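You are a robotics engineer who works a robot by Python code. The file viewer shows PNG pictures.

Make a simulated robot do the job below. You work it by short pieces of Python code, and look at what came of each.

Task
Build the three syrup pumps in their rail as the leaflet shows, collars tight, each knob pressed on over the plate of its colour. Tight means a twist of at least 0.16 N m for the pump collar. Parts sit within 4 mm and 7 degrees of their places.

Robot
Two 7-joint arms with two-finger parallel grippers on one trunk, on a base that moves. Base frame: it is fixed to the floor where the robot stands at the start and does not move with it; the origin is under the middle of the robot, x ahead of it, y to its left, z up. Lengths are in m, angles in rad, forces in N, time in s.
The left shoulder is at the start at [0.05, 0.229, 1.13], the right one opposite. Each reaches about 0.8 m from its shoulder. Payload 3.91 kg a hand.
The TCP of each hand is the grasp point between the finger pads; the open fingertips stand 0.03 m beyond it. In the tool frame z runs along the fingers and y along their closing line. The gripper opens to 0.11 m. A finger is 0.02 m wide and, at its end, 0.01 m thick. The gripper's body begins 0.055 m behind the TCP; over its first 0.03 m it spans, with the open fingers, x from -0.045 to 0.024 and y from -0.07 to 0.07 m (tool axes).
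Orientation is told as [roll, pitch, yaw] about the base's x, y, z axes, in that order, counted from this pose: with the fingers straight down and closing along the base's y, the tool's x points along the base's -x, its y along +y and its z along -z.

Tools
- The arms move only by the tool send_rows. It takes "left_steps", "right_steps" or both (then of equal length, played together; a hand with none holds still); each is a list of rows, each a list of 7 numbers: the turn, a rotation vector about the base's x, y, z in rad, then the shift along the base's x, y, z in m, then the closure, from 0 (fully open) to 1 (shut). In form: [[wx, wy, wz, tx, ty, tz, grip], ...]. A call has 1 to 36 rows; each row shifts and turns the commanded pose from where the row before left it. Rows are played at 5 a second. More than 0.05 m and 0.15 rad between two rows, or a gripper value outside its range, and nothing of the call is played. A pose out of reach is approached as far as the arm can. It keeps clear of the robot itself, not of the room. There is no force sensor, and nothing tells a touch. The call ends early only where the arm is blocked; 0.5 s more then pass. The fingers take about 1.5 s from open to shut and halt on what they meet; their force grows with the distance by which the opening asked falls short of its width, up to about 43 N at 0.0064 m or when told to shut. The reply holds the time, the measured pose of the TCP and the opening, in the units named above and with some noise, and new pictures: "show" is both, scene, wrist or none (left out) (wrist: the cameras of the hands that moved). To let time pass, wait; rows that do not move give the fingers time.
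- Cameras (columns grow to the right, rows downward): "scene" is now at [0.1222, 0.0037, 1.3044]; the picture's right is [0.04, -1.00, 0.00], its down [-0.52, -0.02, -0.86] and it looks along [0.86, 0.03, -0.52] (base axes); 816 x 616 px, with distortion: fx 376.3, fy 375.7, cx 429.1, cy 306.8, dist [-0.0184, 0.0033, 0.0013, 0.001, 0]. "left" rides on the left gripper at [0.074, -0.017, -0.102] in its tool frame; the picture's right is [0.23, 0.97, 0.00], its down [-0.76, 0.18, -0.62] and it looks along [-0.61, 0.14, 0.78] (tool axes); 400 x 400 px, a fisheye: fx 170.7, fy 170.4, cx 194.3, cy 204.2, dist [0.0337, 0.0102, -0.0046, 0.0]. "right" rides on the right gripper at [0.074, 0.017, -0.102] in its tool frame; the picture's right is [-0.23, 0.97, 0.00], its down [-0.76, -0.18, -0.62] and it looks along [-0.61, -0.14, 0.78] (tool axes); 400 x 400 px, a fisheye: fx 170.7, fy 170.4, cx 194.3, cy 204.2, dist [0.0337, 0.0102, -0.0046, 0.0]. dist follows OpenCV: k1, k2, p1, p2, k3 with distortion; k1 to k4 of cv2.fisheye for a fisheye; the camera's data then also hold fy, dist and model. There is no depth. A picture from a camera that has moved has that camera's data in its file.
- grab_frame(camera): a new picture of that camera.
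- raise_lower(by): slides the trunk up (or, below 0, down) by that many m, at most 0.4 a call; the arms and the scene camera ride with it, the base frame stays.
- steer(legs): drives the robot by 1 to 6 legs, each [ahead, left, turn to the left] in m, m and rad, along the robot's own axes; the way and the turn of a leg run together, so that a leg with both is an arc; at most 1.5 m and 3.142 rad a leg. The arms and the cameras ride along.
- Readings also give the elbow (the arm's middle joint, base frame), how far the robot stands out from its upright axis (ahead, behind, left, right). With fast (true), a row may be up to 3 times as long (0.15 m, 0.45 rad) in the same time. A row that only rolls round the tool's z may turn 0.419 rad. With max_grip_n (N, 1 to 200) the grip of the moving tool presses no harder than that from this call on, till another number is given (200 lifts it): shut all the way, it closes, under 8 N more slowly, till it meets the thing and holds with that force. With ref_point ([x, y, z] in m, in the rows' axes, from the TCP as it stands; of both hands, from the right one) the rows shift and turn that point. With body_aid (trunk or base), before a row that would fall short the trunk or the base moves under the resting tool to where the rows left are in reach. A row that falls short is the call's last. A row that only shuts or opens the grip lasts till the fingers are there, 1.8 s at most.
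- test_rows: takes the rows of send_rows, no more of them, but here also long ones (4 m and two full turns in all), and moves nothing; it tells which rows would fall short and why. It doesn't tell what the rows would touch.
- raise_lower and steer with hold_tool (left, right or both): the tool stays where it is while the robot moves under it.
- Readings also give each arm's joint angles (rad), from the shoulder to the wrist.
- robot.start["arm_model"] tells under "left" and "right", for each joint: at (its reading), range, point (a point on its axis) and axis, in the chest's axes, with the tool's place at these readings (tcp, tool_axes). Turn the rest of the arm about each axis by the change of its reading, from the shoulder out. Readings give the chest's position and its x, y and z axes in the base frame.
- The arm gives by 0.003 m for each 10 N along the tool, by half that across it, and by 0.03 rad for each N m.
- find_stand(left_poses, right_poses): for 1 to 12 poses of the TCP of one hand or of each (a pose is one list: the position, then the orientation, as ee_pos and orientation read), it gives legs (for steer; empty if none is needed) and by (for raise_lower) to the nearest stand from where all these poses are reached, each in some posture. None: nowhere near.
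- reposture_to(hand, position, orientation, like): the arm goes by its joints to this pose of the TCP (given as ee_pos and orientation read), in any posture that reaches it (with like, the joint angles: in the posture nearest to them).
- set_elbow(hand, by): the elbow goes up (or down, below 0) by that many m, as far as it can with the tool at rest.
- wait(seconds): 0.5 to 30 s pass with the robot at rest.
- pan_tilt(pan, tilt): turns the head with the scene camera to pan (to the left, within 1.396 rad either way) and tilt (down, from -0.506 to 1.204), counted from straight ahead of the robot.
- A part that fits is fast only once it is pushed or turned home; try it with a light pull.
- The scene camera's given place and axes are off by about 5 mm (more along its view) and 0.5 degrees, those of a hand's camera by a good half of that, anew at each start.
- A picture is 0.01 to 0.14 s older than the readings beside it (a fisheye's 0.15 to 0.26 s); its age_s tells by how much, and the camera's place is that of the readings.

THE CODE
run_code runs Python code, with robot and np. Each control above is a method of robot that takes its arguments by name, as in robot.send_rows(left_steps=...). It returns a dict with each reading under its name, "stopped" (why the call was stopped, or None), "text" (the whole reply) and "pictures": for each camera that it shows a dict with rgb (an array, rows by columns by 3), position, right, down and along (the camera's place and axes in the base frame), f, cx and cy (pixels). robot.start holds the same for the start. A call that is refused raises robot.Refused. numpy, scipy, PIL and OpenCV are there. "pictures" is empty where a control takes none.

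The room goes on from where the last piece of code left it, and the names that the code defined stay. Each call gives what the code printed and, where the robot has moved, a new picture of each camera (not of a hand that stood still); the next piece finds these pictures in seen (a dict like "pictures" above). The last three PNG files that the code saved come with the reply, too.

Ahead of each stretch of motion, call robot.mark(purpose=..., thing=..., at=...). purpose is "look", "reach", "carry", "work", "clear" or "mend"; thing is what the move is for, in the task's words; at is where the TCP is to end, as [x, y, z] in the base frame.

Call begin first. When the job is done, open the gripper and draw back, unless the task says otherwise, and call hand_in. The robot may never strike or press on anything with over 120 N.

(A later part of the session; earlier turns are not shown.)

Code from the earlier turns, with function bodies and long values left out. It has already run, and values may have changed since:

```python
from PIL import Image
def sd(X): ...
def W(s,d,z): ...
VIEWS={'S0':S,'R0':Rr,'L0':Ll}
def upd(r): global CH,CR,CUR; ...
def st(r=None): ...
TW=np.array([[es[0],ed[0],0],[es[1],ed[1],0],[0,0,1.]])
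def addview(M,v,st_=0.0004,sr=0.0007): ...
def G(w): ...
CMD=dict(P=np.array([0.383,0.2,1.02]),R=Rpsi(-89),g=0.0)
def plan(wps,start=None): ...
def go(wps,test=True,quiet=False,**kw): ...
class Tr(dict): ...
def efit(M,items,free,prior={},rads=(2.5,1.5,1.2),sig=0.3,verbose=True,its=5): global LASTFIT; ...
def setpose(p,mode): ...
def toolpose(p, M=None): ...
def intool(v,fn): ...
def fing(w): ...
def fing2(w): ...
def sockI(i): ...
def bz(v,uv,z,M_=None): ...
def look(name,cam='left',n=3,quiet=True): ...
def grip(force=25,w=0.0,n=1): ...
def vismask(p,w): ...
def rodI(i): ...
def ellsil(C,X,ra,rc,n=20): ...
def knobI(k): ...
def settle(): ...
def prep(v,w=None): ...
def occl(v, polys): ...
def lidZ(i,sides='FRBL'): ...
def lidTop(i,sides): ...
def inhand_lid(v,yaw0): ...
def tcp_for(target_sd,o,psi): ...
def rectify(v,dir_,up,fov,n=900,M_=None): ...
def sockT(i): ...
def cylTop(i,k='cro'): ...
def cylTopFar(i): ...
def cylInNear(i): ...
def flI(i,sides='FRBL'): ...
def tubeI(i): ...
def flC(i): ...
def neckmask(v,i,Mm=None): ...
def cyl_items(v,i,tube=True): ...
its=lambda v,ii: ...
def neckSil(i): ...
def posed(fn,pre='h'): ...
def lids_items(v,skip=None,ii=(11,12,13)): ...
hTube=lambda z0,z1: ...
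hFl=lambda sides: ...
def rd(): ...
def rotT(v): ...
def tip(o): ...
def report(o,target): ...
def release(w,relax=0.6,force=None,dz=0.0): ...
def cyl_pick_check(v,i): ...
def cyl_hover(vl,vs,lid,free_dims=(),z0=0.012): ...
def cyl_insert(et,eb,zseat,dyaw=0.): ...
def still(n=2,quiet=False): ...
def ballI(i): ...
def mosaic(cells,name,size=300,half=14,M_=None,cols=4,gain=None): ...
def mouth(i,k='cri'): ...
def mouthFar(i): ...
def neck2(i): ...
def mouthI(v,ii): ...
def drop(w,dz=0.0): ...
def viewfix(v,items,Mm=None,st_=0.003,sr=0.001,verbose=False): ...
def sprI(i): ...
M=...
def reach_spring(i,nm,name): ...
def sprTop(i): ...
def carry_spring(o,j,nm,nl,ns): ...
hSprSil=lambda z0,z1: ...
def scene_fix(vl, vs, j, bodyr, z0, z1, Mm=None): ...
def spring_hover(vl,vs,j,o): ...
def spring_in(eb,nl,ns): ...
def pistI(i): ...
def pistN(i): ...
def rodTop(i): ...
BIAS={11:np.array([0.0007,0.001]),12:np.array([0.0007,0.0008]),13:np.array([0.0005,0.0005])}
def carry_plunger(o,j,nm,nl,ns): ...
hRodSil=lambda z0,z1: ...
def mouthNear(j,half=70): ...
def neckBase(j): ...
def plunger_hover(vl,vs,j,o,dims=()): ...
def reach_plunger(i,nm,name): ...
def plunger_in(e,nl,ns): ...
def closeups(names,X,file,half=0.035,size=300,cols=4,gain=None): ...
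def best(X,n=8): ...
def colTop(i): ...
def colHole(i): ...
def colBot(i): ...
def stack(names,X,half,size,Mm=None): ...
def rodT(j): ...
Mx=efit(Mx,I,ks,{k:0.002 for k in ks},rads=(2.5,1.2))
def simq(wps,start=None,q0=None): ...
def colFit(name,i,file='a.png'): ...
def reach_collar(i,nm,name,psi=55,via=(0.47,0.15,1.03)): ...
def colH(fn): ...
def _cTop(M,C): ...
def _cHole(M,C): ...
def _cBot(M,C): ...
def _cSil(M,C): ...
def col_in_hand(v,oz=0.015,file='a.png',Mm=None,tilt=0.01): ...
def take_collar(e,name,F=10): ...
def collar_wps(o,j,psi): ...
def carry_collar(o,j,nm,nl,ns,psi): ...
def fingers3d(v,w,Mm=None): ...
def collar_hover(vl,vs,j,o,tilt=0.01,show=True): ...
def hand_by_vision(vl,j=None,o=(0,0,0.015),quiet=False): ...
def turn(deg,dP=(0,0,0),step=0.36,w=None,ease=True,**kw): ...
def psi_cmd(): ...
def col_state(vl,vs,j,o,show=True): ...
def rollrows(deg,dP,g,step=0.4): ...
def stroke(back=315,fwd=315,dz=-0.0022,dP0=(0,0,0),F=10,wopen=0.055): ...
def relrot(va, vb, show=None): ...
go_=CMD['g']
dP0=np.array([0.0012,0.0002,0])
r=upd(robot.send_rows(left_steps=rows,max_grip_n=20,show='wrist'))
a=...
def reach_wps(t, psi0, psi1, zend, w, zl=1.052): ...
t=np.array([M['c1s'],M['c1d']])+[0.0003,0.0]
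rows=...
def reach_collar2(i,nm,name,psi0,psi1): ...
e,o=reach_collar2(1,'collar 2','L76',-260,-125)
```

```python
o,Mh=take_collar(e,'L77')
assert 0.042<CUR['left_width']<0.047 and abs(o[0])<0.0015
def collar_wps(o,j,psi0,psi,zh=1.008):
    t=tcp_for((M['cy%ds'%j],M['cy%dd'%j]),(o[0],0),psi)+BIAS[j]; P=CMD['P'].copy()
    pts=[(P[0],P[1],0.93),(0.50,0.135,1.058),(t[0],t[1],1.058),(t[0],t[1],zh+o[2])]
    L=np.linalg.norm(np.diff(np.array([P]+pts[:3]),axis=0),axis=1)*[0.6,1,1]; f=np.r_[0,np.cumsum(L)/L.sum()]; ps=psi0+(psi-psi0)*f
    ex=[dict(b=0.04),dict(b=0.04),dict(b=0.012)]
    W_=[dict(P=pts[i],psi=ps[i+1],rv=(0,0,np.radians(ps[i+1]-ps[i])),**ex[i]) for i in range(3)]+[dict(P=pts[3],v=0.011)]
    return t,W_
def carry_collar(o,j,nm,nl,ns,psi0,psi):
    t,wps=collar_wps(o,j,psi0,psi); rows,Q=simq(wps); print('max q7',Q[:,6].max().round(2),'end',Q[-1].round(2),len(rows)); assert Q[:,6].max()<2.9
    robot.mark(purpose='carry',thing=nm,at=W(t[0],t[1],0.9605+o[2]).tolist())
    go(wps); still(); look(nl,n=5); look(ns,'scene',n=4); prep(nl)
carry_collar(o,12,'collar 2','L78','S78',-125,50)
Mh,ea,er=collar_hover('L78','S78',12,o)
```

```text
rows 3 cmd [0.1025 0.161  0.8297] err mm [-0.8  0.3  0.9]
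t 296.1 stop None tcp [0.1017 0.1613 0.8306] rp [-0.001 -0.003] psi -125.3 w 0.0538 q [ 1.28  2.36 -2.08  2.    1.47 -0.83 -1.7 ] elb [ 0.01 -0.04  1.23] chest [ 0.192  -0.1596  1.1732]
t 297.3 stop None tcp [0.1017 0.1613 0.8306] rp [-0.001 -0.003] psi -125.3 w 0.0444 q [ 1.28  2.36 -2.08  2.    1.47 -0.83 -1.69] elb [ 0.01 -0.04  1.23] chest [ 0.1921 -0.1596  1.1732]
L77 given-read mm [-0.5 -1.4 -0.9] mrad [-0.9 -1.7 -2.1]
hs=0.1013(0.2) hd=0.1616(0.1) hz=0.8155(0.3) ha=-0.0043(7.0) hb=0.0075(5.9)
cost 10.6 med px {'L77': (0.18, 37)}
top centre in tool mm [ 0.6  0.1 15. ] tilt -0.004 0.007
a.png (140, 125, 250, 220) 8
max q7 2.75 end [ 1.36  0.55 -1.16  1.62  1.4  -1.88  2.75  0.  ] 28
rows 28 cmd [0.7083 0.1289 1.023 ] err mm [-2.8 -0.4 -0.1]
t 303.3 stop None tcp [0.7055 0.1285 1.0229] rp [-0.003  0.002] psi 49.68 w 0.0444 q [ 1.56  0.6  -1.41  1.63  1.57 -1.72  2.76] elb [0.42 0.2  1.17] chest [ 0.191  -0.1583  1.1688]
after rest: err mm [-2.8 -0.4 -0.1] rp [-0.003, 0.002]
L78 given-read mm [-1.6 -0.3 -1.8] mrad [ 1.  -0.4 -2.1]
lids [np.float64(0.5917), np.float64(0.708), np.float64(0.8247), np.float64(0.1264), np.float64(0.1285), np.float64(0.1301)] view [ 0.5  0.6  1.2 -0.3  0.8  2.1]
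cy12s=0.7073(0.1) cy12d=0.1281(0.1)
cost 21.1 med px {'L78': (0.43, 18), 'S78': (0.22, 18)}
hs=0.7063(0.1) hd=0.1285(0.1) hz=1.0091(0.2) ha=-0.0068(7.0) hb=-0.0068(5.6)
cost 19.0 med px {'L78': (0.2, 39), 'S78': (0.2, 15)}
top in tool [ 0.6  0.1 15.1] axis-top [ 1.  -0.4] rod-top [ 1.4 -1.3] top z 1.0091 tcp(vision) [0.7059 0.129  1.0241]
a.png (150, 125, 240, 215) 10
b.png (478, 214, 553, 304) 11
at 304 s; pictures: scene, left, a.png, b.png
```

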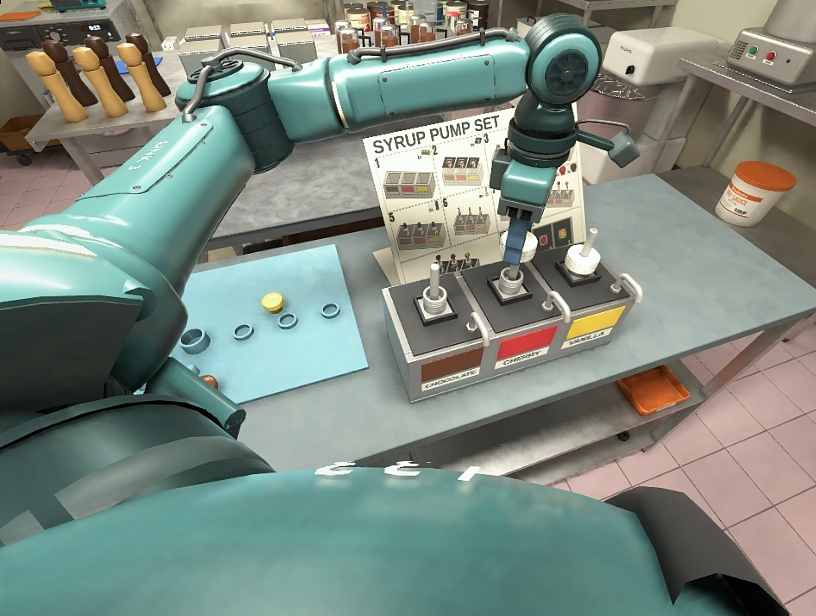

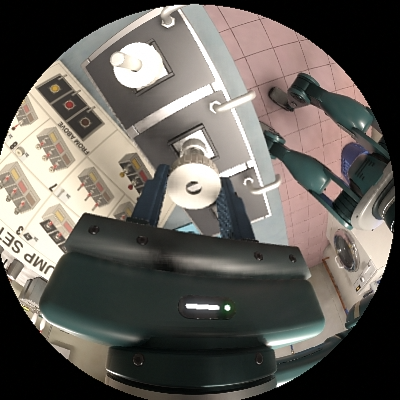

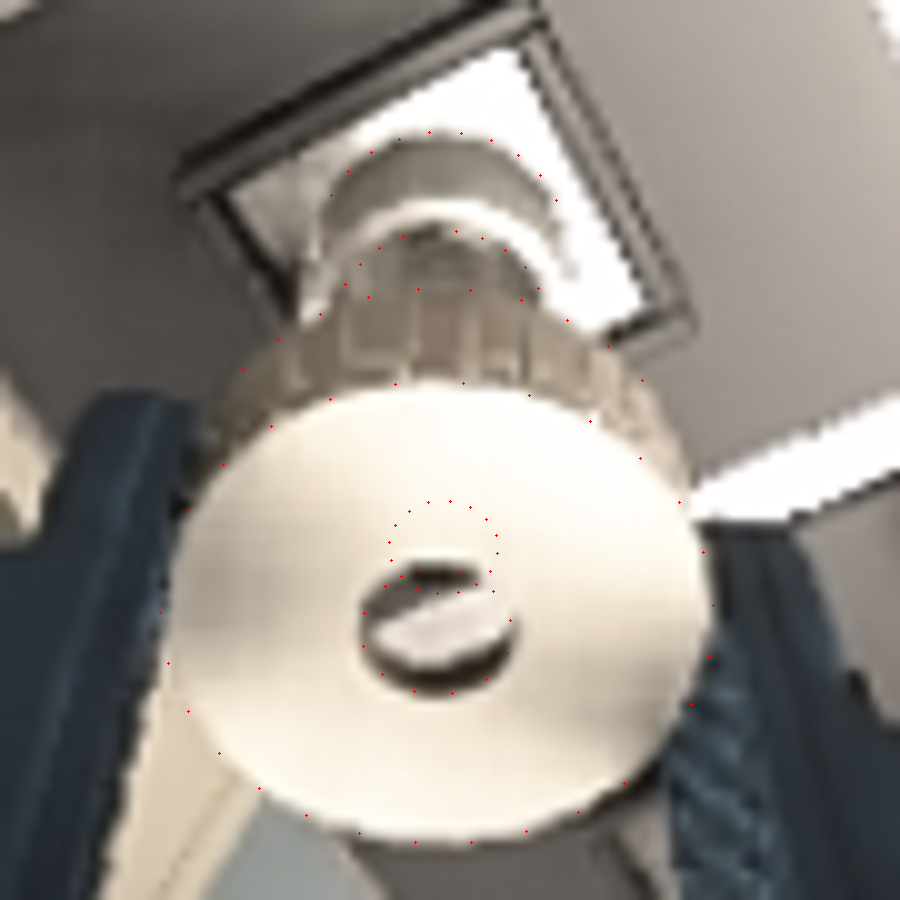

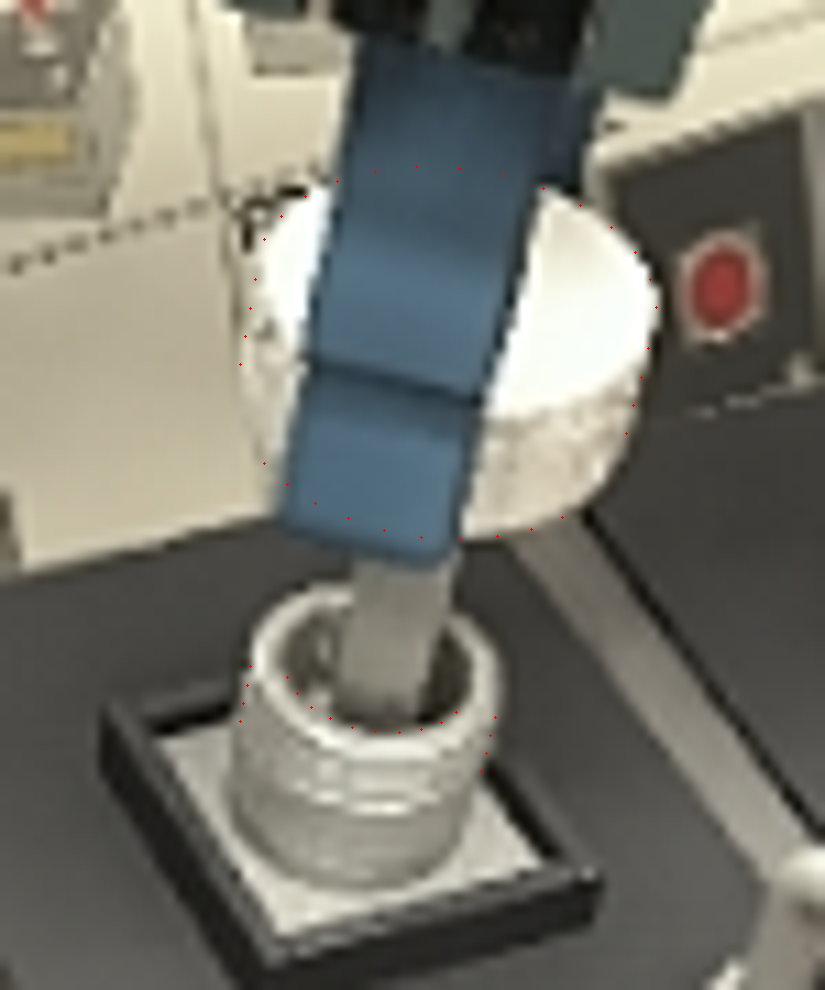

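```python
def collar_down(e,j,o,vl,vs):
    Pn=CMD['P']+np.r_[e,0]
    go([dict(P=Pn+[0,0,-0.002],v=0.003,b=0.001),dict(P=Pn+[0,0,-0.013],v=0.004,b=0.003),dict(P=(Pn[0],Pn[1],0.977+o[2]),v=0.008)]); still(1)
    return col_state(vl,vs,j,o)
Mh,ea,er=collar_down(np.array([0.001,-0.0009]),12,o,'L79','S79')
```

```text
rows 6 cmd [0.7093 0.128  0.992 ] err mm [ 0.2 -0.   1.1]
t 305.4 stop None tcp [0.7095 0.128  0.9931] rp [-0.003  0.002] psi 49.68 w 0.0444 q [ 1.5   0.6  -1.44  1.63  1.52 -1.67  2.76] elb [0.42 0.2  1.15] chest [ 0.191  -0.1584  1.1688]
after rest: err mm [ 0.3 -0.2  1.1] rp [-0.003, 0.002]
L79 given-read mm [-1.1  1.7  0.8] mrad [-0.8  0.  -0.2]
L79 vision-cmd mm [-0.7 -0.5  0.9] mrad [ 0.4 -1.5 -3.8] n 67
psi cmd 50.0
lids [np.float64(0.5918), np.float64(0.7081), np.float64(0.8247), np.float64(0.1264), np.float64(0.1285), np.float64(0.1301)] view [-1.1 -0.1 -0.3 -0.4  1.5  2.7]
cy12s=0.7076(0.2) cy12d=0.1285(0.2)
cost 1.8 med px {'L79': (0.1, 7), 'S79': (0.42, 2)}
hs=0.7087(0.1) hd=0.1268(0.1) hz=0.9780(0.2) ha=-0.0004(6.9) hb=-0.0078(5.8)
cost 18.9 med px {'L79': (0.25, 34), 'S79': (0.27, 15)}
top in tool [ 0.8  0.3 14.9] axis-top [-1.1  1.7] rod-top [-0.7  0.8] top z 0.978 tcp(vision) [0.7082 0.1275 0.9929]
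a.png (150, 125, 240, 215) 10
b.png (476, 233, 551, 323) 11
at 306 s; pictures: scene, left, a.png, b.png
```

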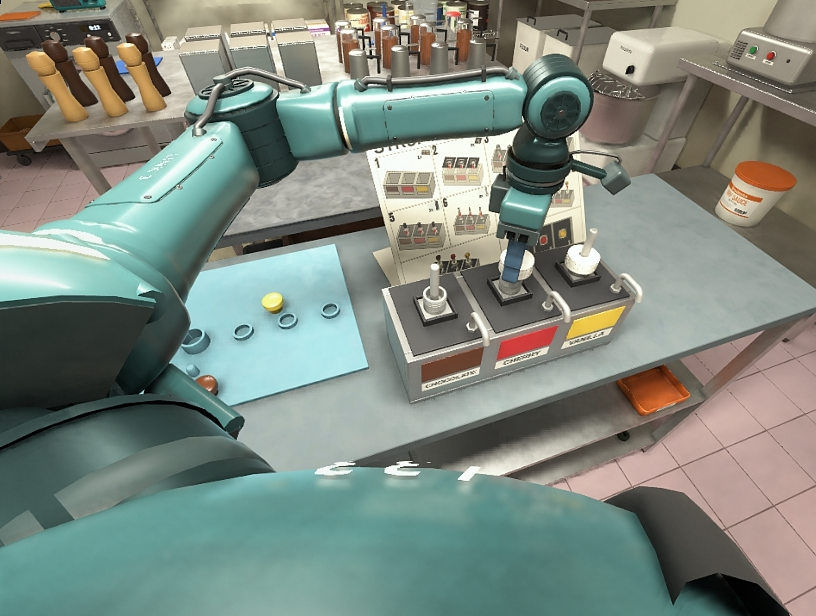

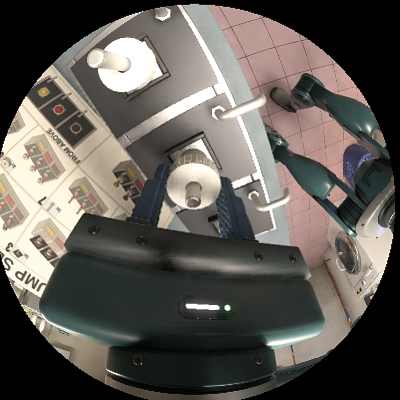

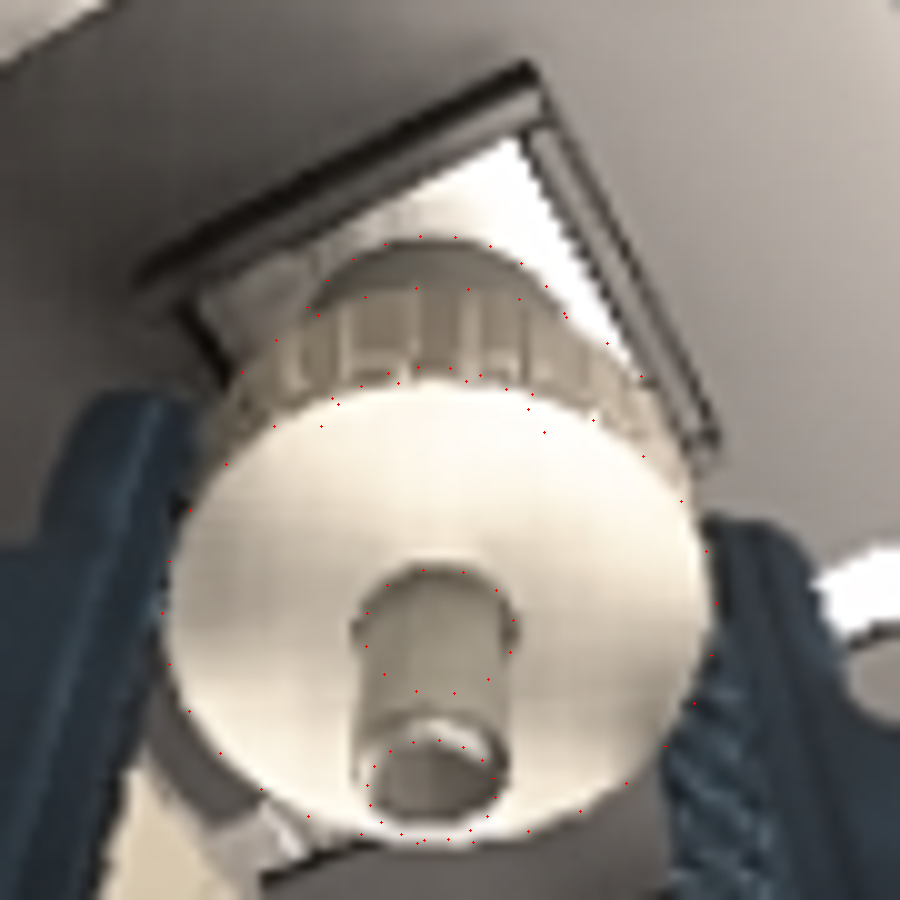

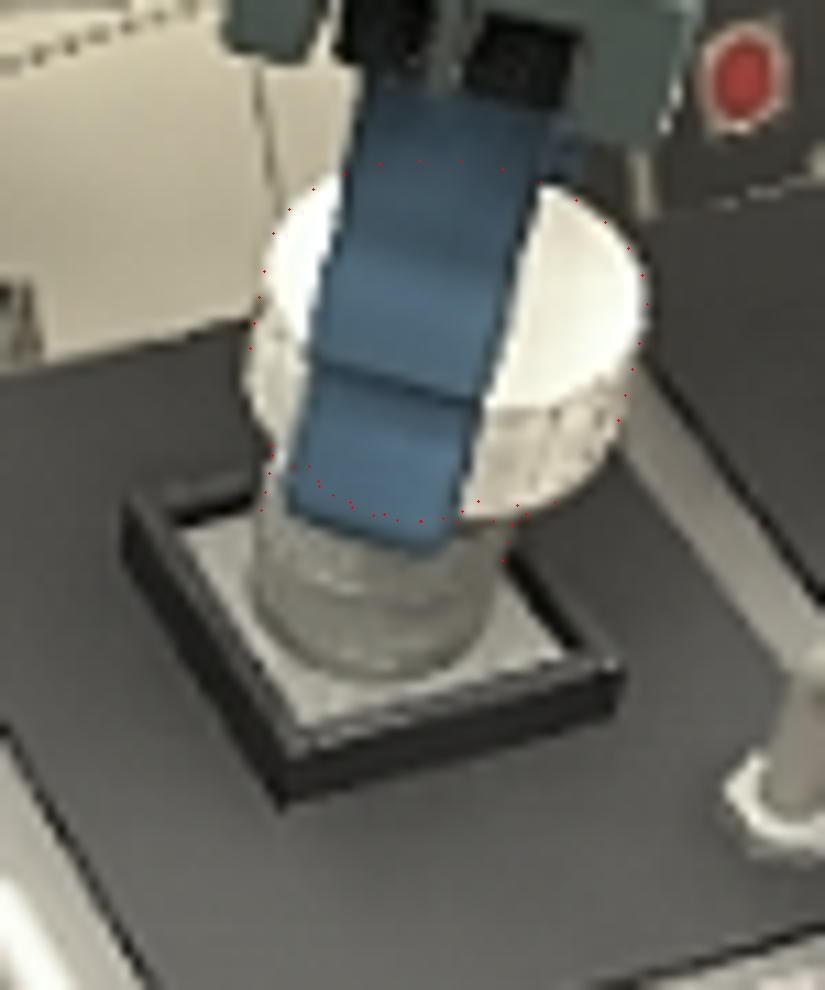

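```python
def collar_start(e,j,o,nm,vl,vs):
    Pn=CMD['P']+np.r_[e,0]
    go([dict(P=Pn+[0,0,-0.006],v=0.005,b=0.002),dict(P=(Pn[0],Pn[1],0.957+o[2]),v=0.005)])
    z=sd(CUR['left_ee_pos'])[2]-o[2]; print('collar top by reading',z.round(4)); assert z<0.9635
    robot.mark(purpose='work',thing=nm,at=W(Pn[0],Pn[1],0.966).tolist())
    ecc=(TW.T@CMD['R']@np.array([o[0],0,0]))
    turn(-315,(ecc[0],ecc[1],0)); still(1)
    return col_state(vl,vs,j,o)
Mh,ea,er=collar_start(np.array([-0.0009,0.0011]),12,o,'collar 2','L80','S80')
```

```text
rows 5 cmd [0.7084 0.1291 0.972 ] err mm [-0.4 -0.9  3.1]
t 307.0 stop None tcp [0.708  0.1282 0.9751] rp [-0.005  0.002] psi 49.79 w 0.0447 q [ 1.48  0.61 -1.46  1.63  1.49 -1.62  2.76] elb [0.42 0.2  1.15] chest [ 0.191  -0.1596  1.1726]
collar top by reading 0.9601
t 310.8 stop None tcp [0.707  0.129  0.9729] rp [ 0.003 -0.003] psi 94.89 w 0.0446 q [ 1.5   0.61 -1.52  1.63  1.52 -1.58 -2.74] elb [0.42 0.2  1.16] chest [ 0.1916 -0.16    1.1785]
after rest: err mm [-1.8  0.4  0.9] rp [0.004, -0.003]
L80 given-read mm [-0.3  0.9 -0.3] mrad [ 0.4 -0.9 -2.6]
L80 vision-cmd mm [-0.9 -0.1  1.1] mrad [-4.3  3.8  6.4] n 49
psi cmd 95.0
lids [np.float64(0.5918), np.float64(0.7079), np.float64(0.8247), np.float64(0.126), np.float64(0.129), np.float64(0.13)] view [0.3 0.4 0.2 0.2 0.3 2.9]
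cy12s=0.7080(0.5) cy12d=0.1277(0.5)
cost 0.0 med px {}
hs=0.7081(0.1) hd=0.1294(0.1) hz=0.9589(0.2) ha=-0.0008(7.6) hb=0.0011(6.0)
cost 17.3 med px {'L80': (0.25, 31), 'S80': (0.08, 7)}
top in tool [ 0.8 -0.1 14.2] axis-top [-0.1 -1.6] rod-top [ 0.3 -2.5] top z 0.9589 tcp(vision) [0.7074 0.1293 0.9731]
a.png (150, 125, 240, 215) 10
b.png (471, 247, 546, 337) 11
at 311 s; pictures: scene, left, a.png, b.png
```

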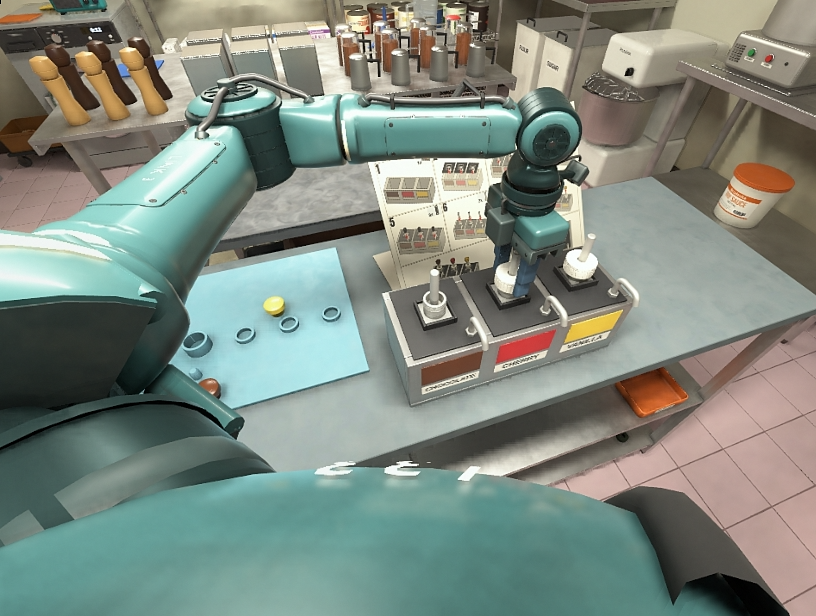

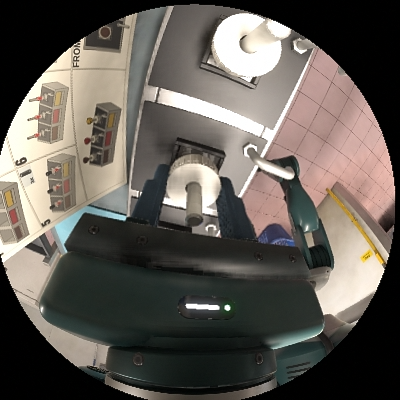

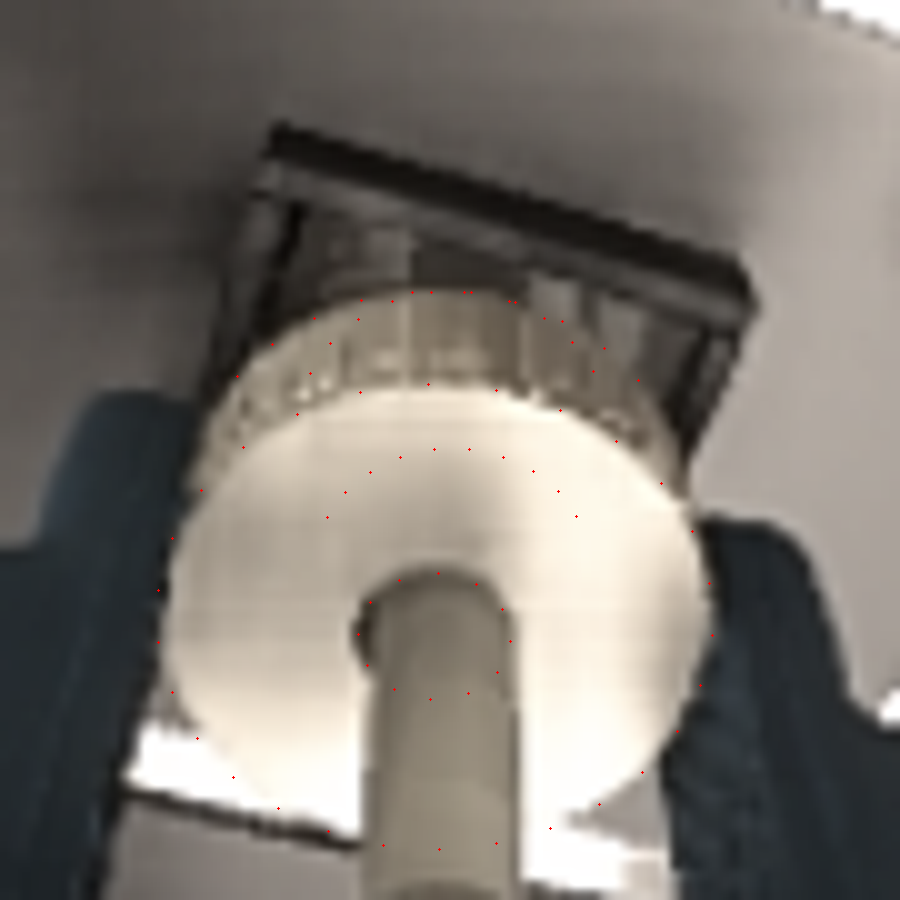

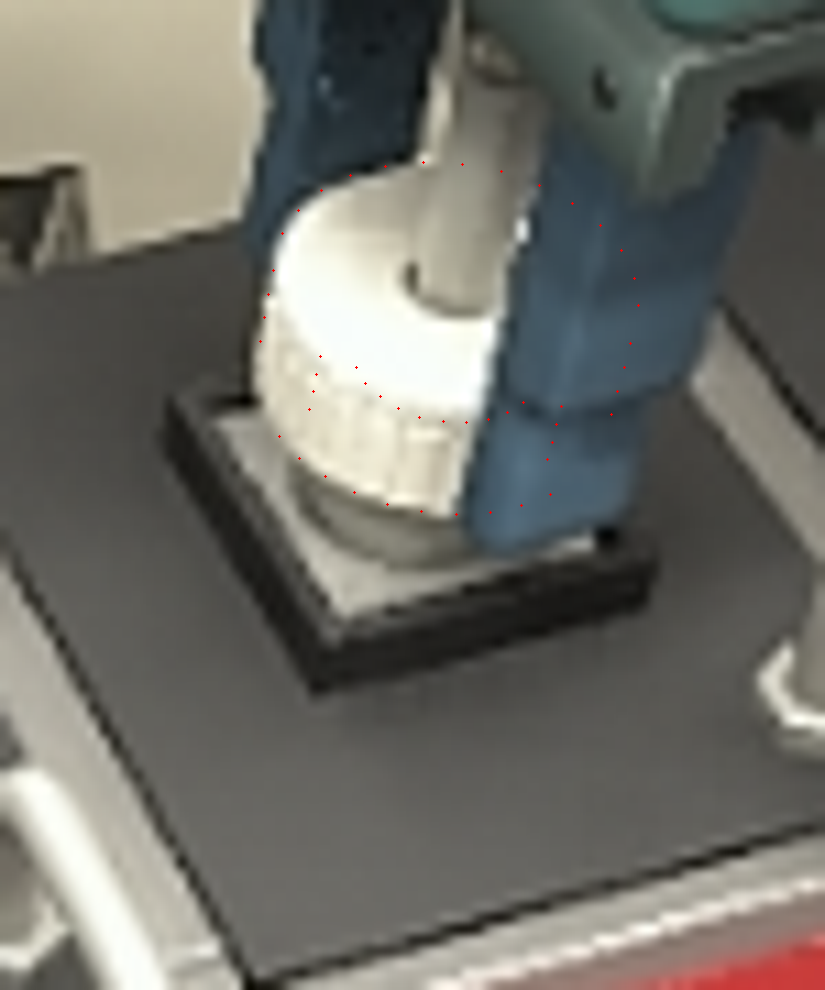

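```python
robot.mark(purpose='work',thing='collar 2',at=W(CMD['P'][0],CMD['P'][1],0.9676).tolist())
stroke(dz=-0.0022,dP0=(-0.0002,0.0003,0))
look('L81',n=3); prep('L81'); o2,Mx=col_in_hand('L81',0.0135,None); print('top z',round(Mx['hz'],4)); assert Mx['hz']<0.9585
stroke(dz=-0.0022); still(1)
Mh,ea,er=col_state('L82','S82',12,(0,0,0.0135))
```

```text
t 320.1 stop None tcp [0.7072 0.129  0.972 ] rp [ 0.005 -0.001] psi 94.77 w 0.0446 q [ 1.49  0.61 -1.52  1.63  1.51 -1.58 -2.74] elb [0.41 0.2  1.16] chest [ 0.1925 -0.16    1.1776]
L81 given-read mm [-0.6  0.2  1.5] mrad [1.5 0.7 1.2]
hs=0.7080(0.2) hd=0.1292(0.1) hz=0.9594(0.5) ha=-0.0013(7.6) hb=0.0048(5.9)
cost 14.6 med px {'L81': (0.25, 30)}
top centre in tool mm [ 0.8 -0.2 12.6] tilt -0.001 0.005
top z 0.9594
Traceback (most recent call last):
  File "code122", line 3, in <module>
    look('L81',n=3); prep('L81'); o2,Mx=col_in_hand('L81',0.0135,None); print('top z',round(Mx['hz'],4)); assert Mx['hz']<0.9585
                                                                                                                 ^^^^^^^^^^^^^^^
AssertionError
at 320 s; pictures: scene
```

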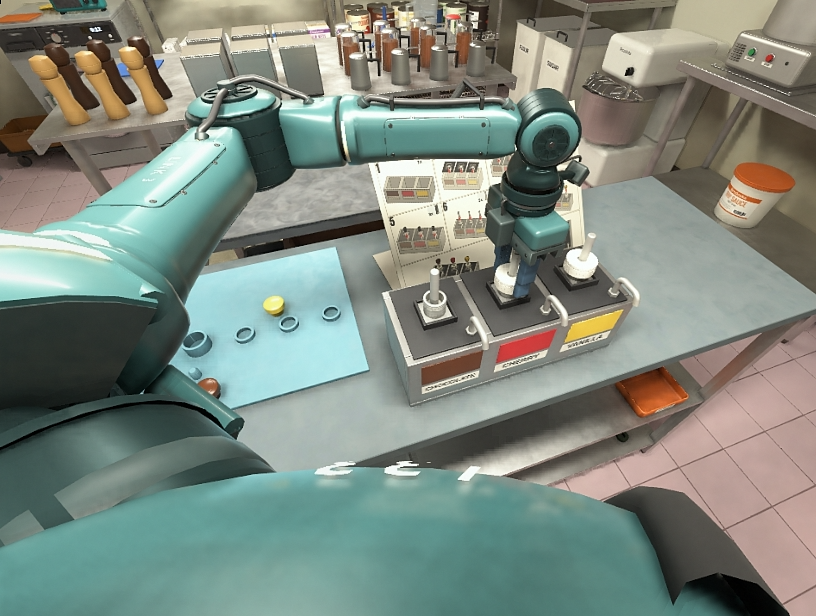

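```python
Mh,ea,er=col_state('L81','S81',12,(0.0008,0,0.013))
relrot('L80','L81')
```

```text
L81 given-read mm [-0.6  0.2  1.5] mrad [1.5 0.7 1.2]
L81 vision-cmd mm [-0.2 -0.4  1.4] mrad [-5.2  1.6  2.7] n 53
psi cmd 95.0
lids [np.float64(0.5918), np.float64(0.7078), np.float64(0.8247), np.float64(0.126), np.float64(0.1289), np.float64(0.1301)] view [ 0.6  0.4 -0.9  0.2  0.2  2.6]
cy12s=0.7080(0.5) cy12d=0.1277(0.5)
cost 0.0 med px {}
hs=0.7078(0.1) hd=0.1291(0.1) hz=0.9563(0.2) ha=0.0027(7.5) hb=-0.0051(6.1)
cost 15.3 med px {'L81': (0.22, 30), 'S81': (0.07, 7)}
top in tool [-0.  -0.  14.9] axis-top [ 0.2 -1.4] rod-top [ 0.6 -2.2] top z 0.9563 tcp(vision) [0.7079 0.1291 0.9711]
a.png (150, 125, 240, 215) 10
b.png (471, 248, 546, 338) 11
L80 -> L81 n 159 shift mm [-0.5 -0.3 -1.7] turn mrad [-1.5 -5.9 -4.5] med px 0.05
at 320 s; pictures: a.png, b.png
```

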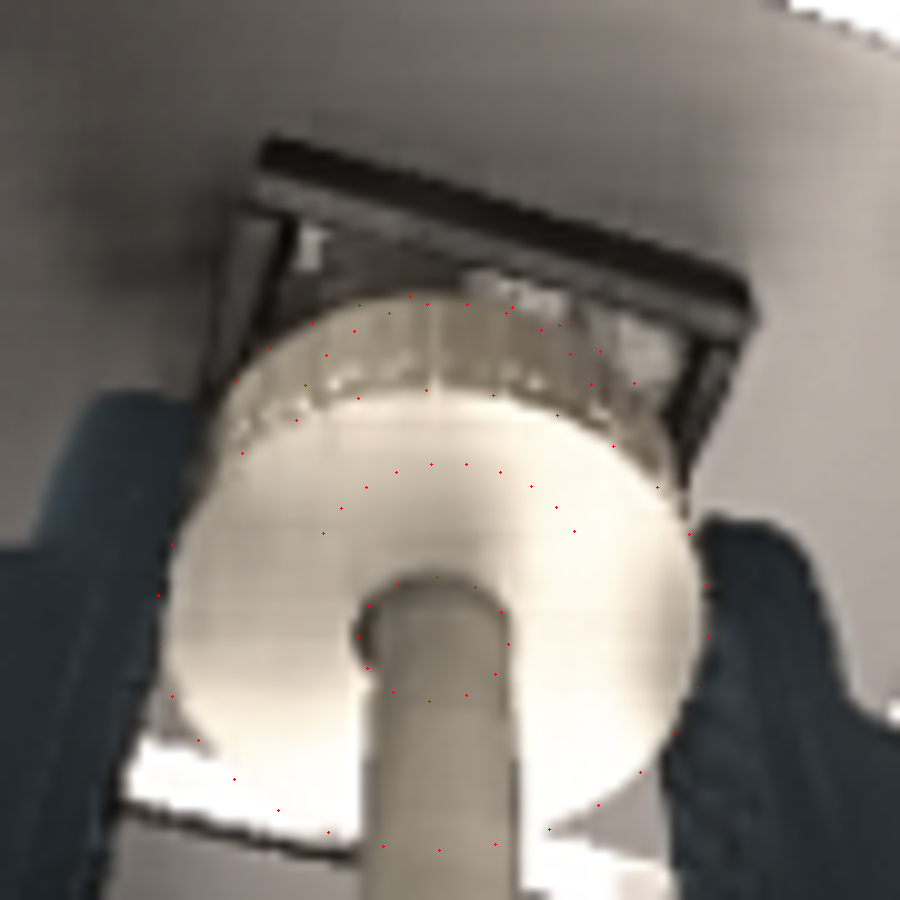

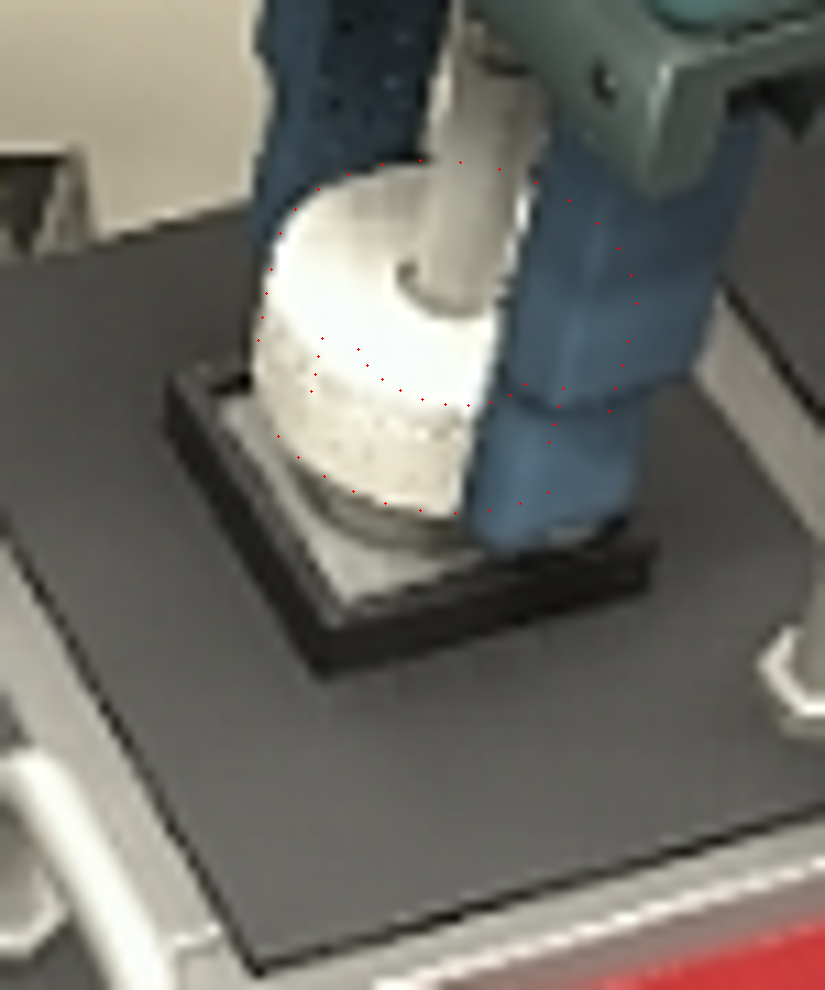

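```python
stroke(dz=-0.0022)
Mh,ea,er=col_state('L82','S82',12,(0,0,0.0145),show=False)
assert 0.9525<Mh['hz']<0.9552
def last_stroke(deg=290,F=17,dz=-0.0016,dP0=(0,0,0),wopen=0.055):
    go_=G(wopen); A=np.radians(deg)
    s_=np.array([0.18]+[0.36]*10+[0.3,0.24,0.2,0.18,0.16,0.14,0.07]); s_/=s_.sum()
    rows=[[0,0,0,0,0,0,go_]]+rollrows(deg,dP0,go_)+[[0,0,0,0,0,0,1.0]]+[[0,0,float(-A*f),0,0,float(dz*f),1.0] for f in s_]
    t=robot.test_rows(left_steps=rows); assert 'every row is in reach' in t['text'],t['text']
    r=upd(robot.send_rows(left_steps=rows,max_grip_n=F))
    if r['stopped']: print('STOPPED',r['text']); st(); raise RuntimeError('stopped')
    CMD.update(P=CMD['P']+np.array(dP0)+[0,0,dz],g=1.0); st(); return r
robot.mark(purpose='work',thing='collar 2',at=W(CMD['P'][0],CMD['P'][1],0.966).tolist())
last_stroke(); still(1)
Mh,ea,er=col_state('L83','S83',12,(0,0,0.0145)); relrot('L82','L83')
```

```text
t 328.9 stop None tcp [0.7082 0.128  0.9705] rp [ 0.005 -0.003] psi 94.77 w 0.0447 q [ 1.51  0.61 -1.52  1.63  1.52 -1.58 -2.74] elb [0.42 0.21 1.16] chest [ 0.1925 -0.1587  1.1707]
L82 given-read mm [-2.3 -1.1  0.3] mrad [ 1.7  0.1 -0.3]
L82 vision-cmd mm [-0.6 -0.6  2.4] mrad [-4.   2.4  3. ] n 50
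psi cmd 95.0
lids [np.float64(0.5917), np.float64(0.7081), np.float64(0.8247), np.float64(0.1259), np.float64(0.1289), np.float64(0.1302)] view [-0.5  1.1 -0.5  0.6 -0.1  3.1]
cy12s=0.7080(0.5) cy12d=0.1277(0.5)
cost 0.0 med px {}
hs=0.7083(0.1) hd=0.1290(0.1) hz=0.9535(0.2) ha=0.0043(7.4) hb=-0.0007(5.8)
cost 14.9 med px {'L82': (0.17, 30), 'S82': (0.13, 8)}
top in tool [ 0.6 -0.  16.4] axis-top [-0.3 -1.3] rod-top [ 0.  -2.1] top z 0.9535 tcp(vision) [0.7078 0.129  0.97  ]
t 337.5 stop None tcp [0.7058 0.1287 0.9696] rp [0.005 0.003] psi 96.09 w 0.0429 q [ 1.5   0.61 -1.52  1.63  1.52 -1.58 -2.71] elb [0.41 0.2  1.16] chest [ 0.1919 -0.1588  1.1715]
after rest: err mm [-2.8 -0.3  3.6] rp [0.005, 0.003]
L83 given-read mm [-0.8  1.6 -1.3] mrad [ 1.3 -2.3 -1.2]
L83 vision-cmd mm [-2.8 -1.1  3.1] mrad [-4.2 -4.2 25. ] n 51
psi cmd 95.0
lids [np.float64(0.5915), np.float64(0.7084), np.float64(0.8244), np.float64(0.126), np.float64(0.1286), np.float64(0.1304)] view [ 0.3 -0.1 -0.4  0.1  0.3  3.1]
cy12s=0.7080(0.5) cy12d=0.1277(0.5)
cost 0.0 med px {}
hs=0.7050(0.2) hd=0.1273(0.2) hz=0.9554(0.2) ha=-0.0010(9.4) hb=0.0019(9.1)
cost 9.1 med px {'L83': (0.19, 16), 'S83': (0.44, 6)}
top in tool [-1.3  1.  13.8] axis-top [3.  0.5] rod-top [ 3.4 -0.4] top z 0.9554 tcp(vision) [0.7062 0.1284 0.9693]
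a.png (150, 125, 240, 215) 10
b.png (471, 247, 546, 337) 11
L82 -> L83 n 160 shift mm [-1.   0.8  0. ] turn mrad [ 0.3 -0.9 22.5] med px 0.08
at 338 s; pictures: scene, a.png, b.png
```

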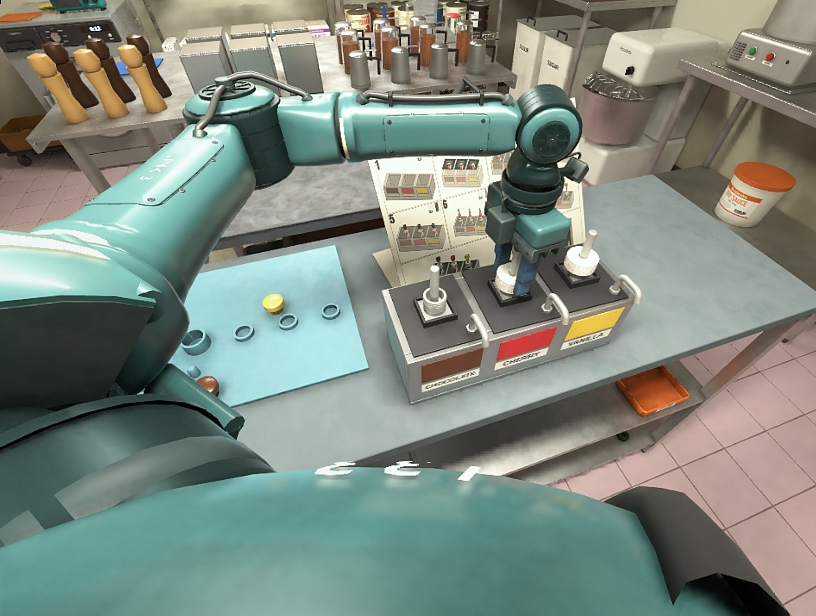

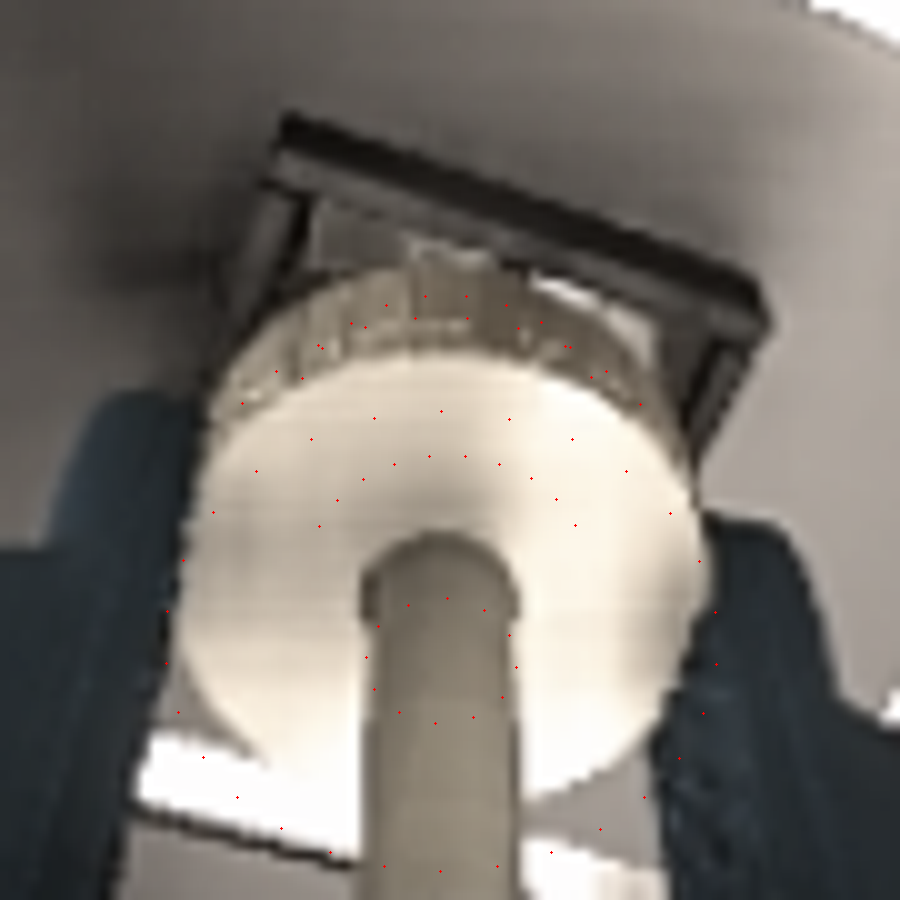

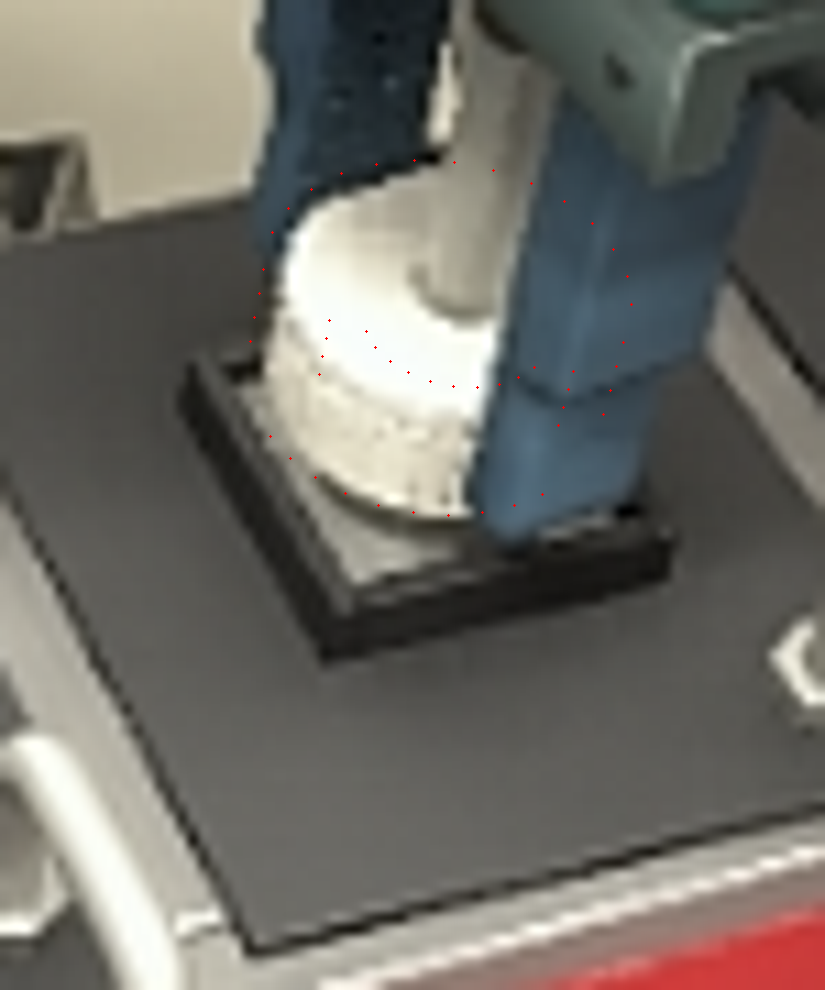

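```python
robot.mark(purpose='clear',thing='collar 2',at=W(CMD['P'][0],CMD['P'][1],1.05).tolist())
drop(0.056); look('L84',n=5); look('S84','scene',n=4); prep('L84'); relrot('L83','L84'); Mx,P,R=hand_by_vision('L84')
oo=R.T@(np.array([0.7085,0.129,0.9518])-P); print(oo)
Mh,ea,er=collar_hover('L84','S84',12,oo)
# third collar and red knob, from earlier close pictures
I=[(v,f(3),{}) for v in ('L14','L15') for f in (colTop,colHole)]
Mx=efit(M,I,['c3s','c3d'],{},rads=(4,2,1.2)); M['c3s'],M['c3d']=Mx['c3s'],Mx['c3d']
t=np.array([M['c3s'],M['c3d']])
for p1 in (-100,-80,-50):
    rows,Q=simq(reach_wps(t,-265,p1,0.852,0.058)); print(len(rows),Q[:,6].min().round(2),Q[-1].round(2),robot.test_rows(left_steps=rows)['text'])
```

```text
t 339.6 stop None tcp [0.706  0.131  0.9676] rp [0.003 0.001] psi 95.0 w 0.0556 q [ 1.5   0.61 -1.52  1.63  1.52 -1.58 -2.74] elb [0.42 0.21 1.16] chest [ 0.1923 -0.1588  1.1715]
L84 given-read mm [-0.4  1.  -1.3] mrad [-0.4 -0.8 -2.5]
L83 -> L84 n 159 shift mm [ 0.  -0.1 -1. ] turn mrad [ -0.2  -2.5 -18.6] med px 0.08
L84 vision-cmd mm [-3.1  1.6 -0.5] mrad [-1.6  0.9  1.4] n 49
[0.0028 0.0019 0.0138]
lids [np.float64(0.5919), np.float64(0.7084), np.float64(0.8241), np.float64(0.1262), np.float64(0.1285), np.float64(0.1304)] view [-0.4  0.1 -2.2  0.4  1.2  1.3]
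cy12s=0.7080(0.5) cy12d=0.1277(0.5)
cost 0.0 med px {}
hs=0.7089(0.1) hd=0.1294(0.1) hz=0.9520(0.2) ha=-0.0038(7.6) hb=-0.0111(6.4)
cost 26.2 med px {'L84': (0.29, 33), 'S84': (0.34, 9)}
top in tool [ 3.2  1.9 13.4] axis-top [-0.8 -1.6] rod-top [-0.5 -2.5] top z 0.952 tcp(vision) [0.7055 0.131  0.9655]
a.png (150, 125, 240, 215) 10
b.png (472, 247, 547, 337) 11
c3s=0.0586(0.0) c3d=0.3687(0.0)
cost 54.9 med px {'L14': (0.75, 35), 'L15': (0.14, 37)}
26 -2.74 [ 1.6   1.87 -2.07  1.1   1.79 -1.15 -1.7   0.  ] every row is in reach
28 -2.74 [ 1.6   1.87 -2.07  1.1   1.79 -1.15 -1.35  0.  ] every row is in reach
32 -2.74 [ 1.61  1.87 -2.07  1.1   1.78 -1.16 -0.82  0.  ] every row is in reach
at 340 s; pictures: scene, left, a.png, b.png
```

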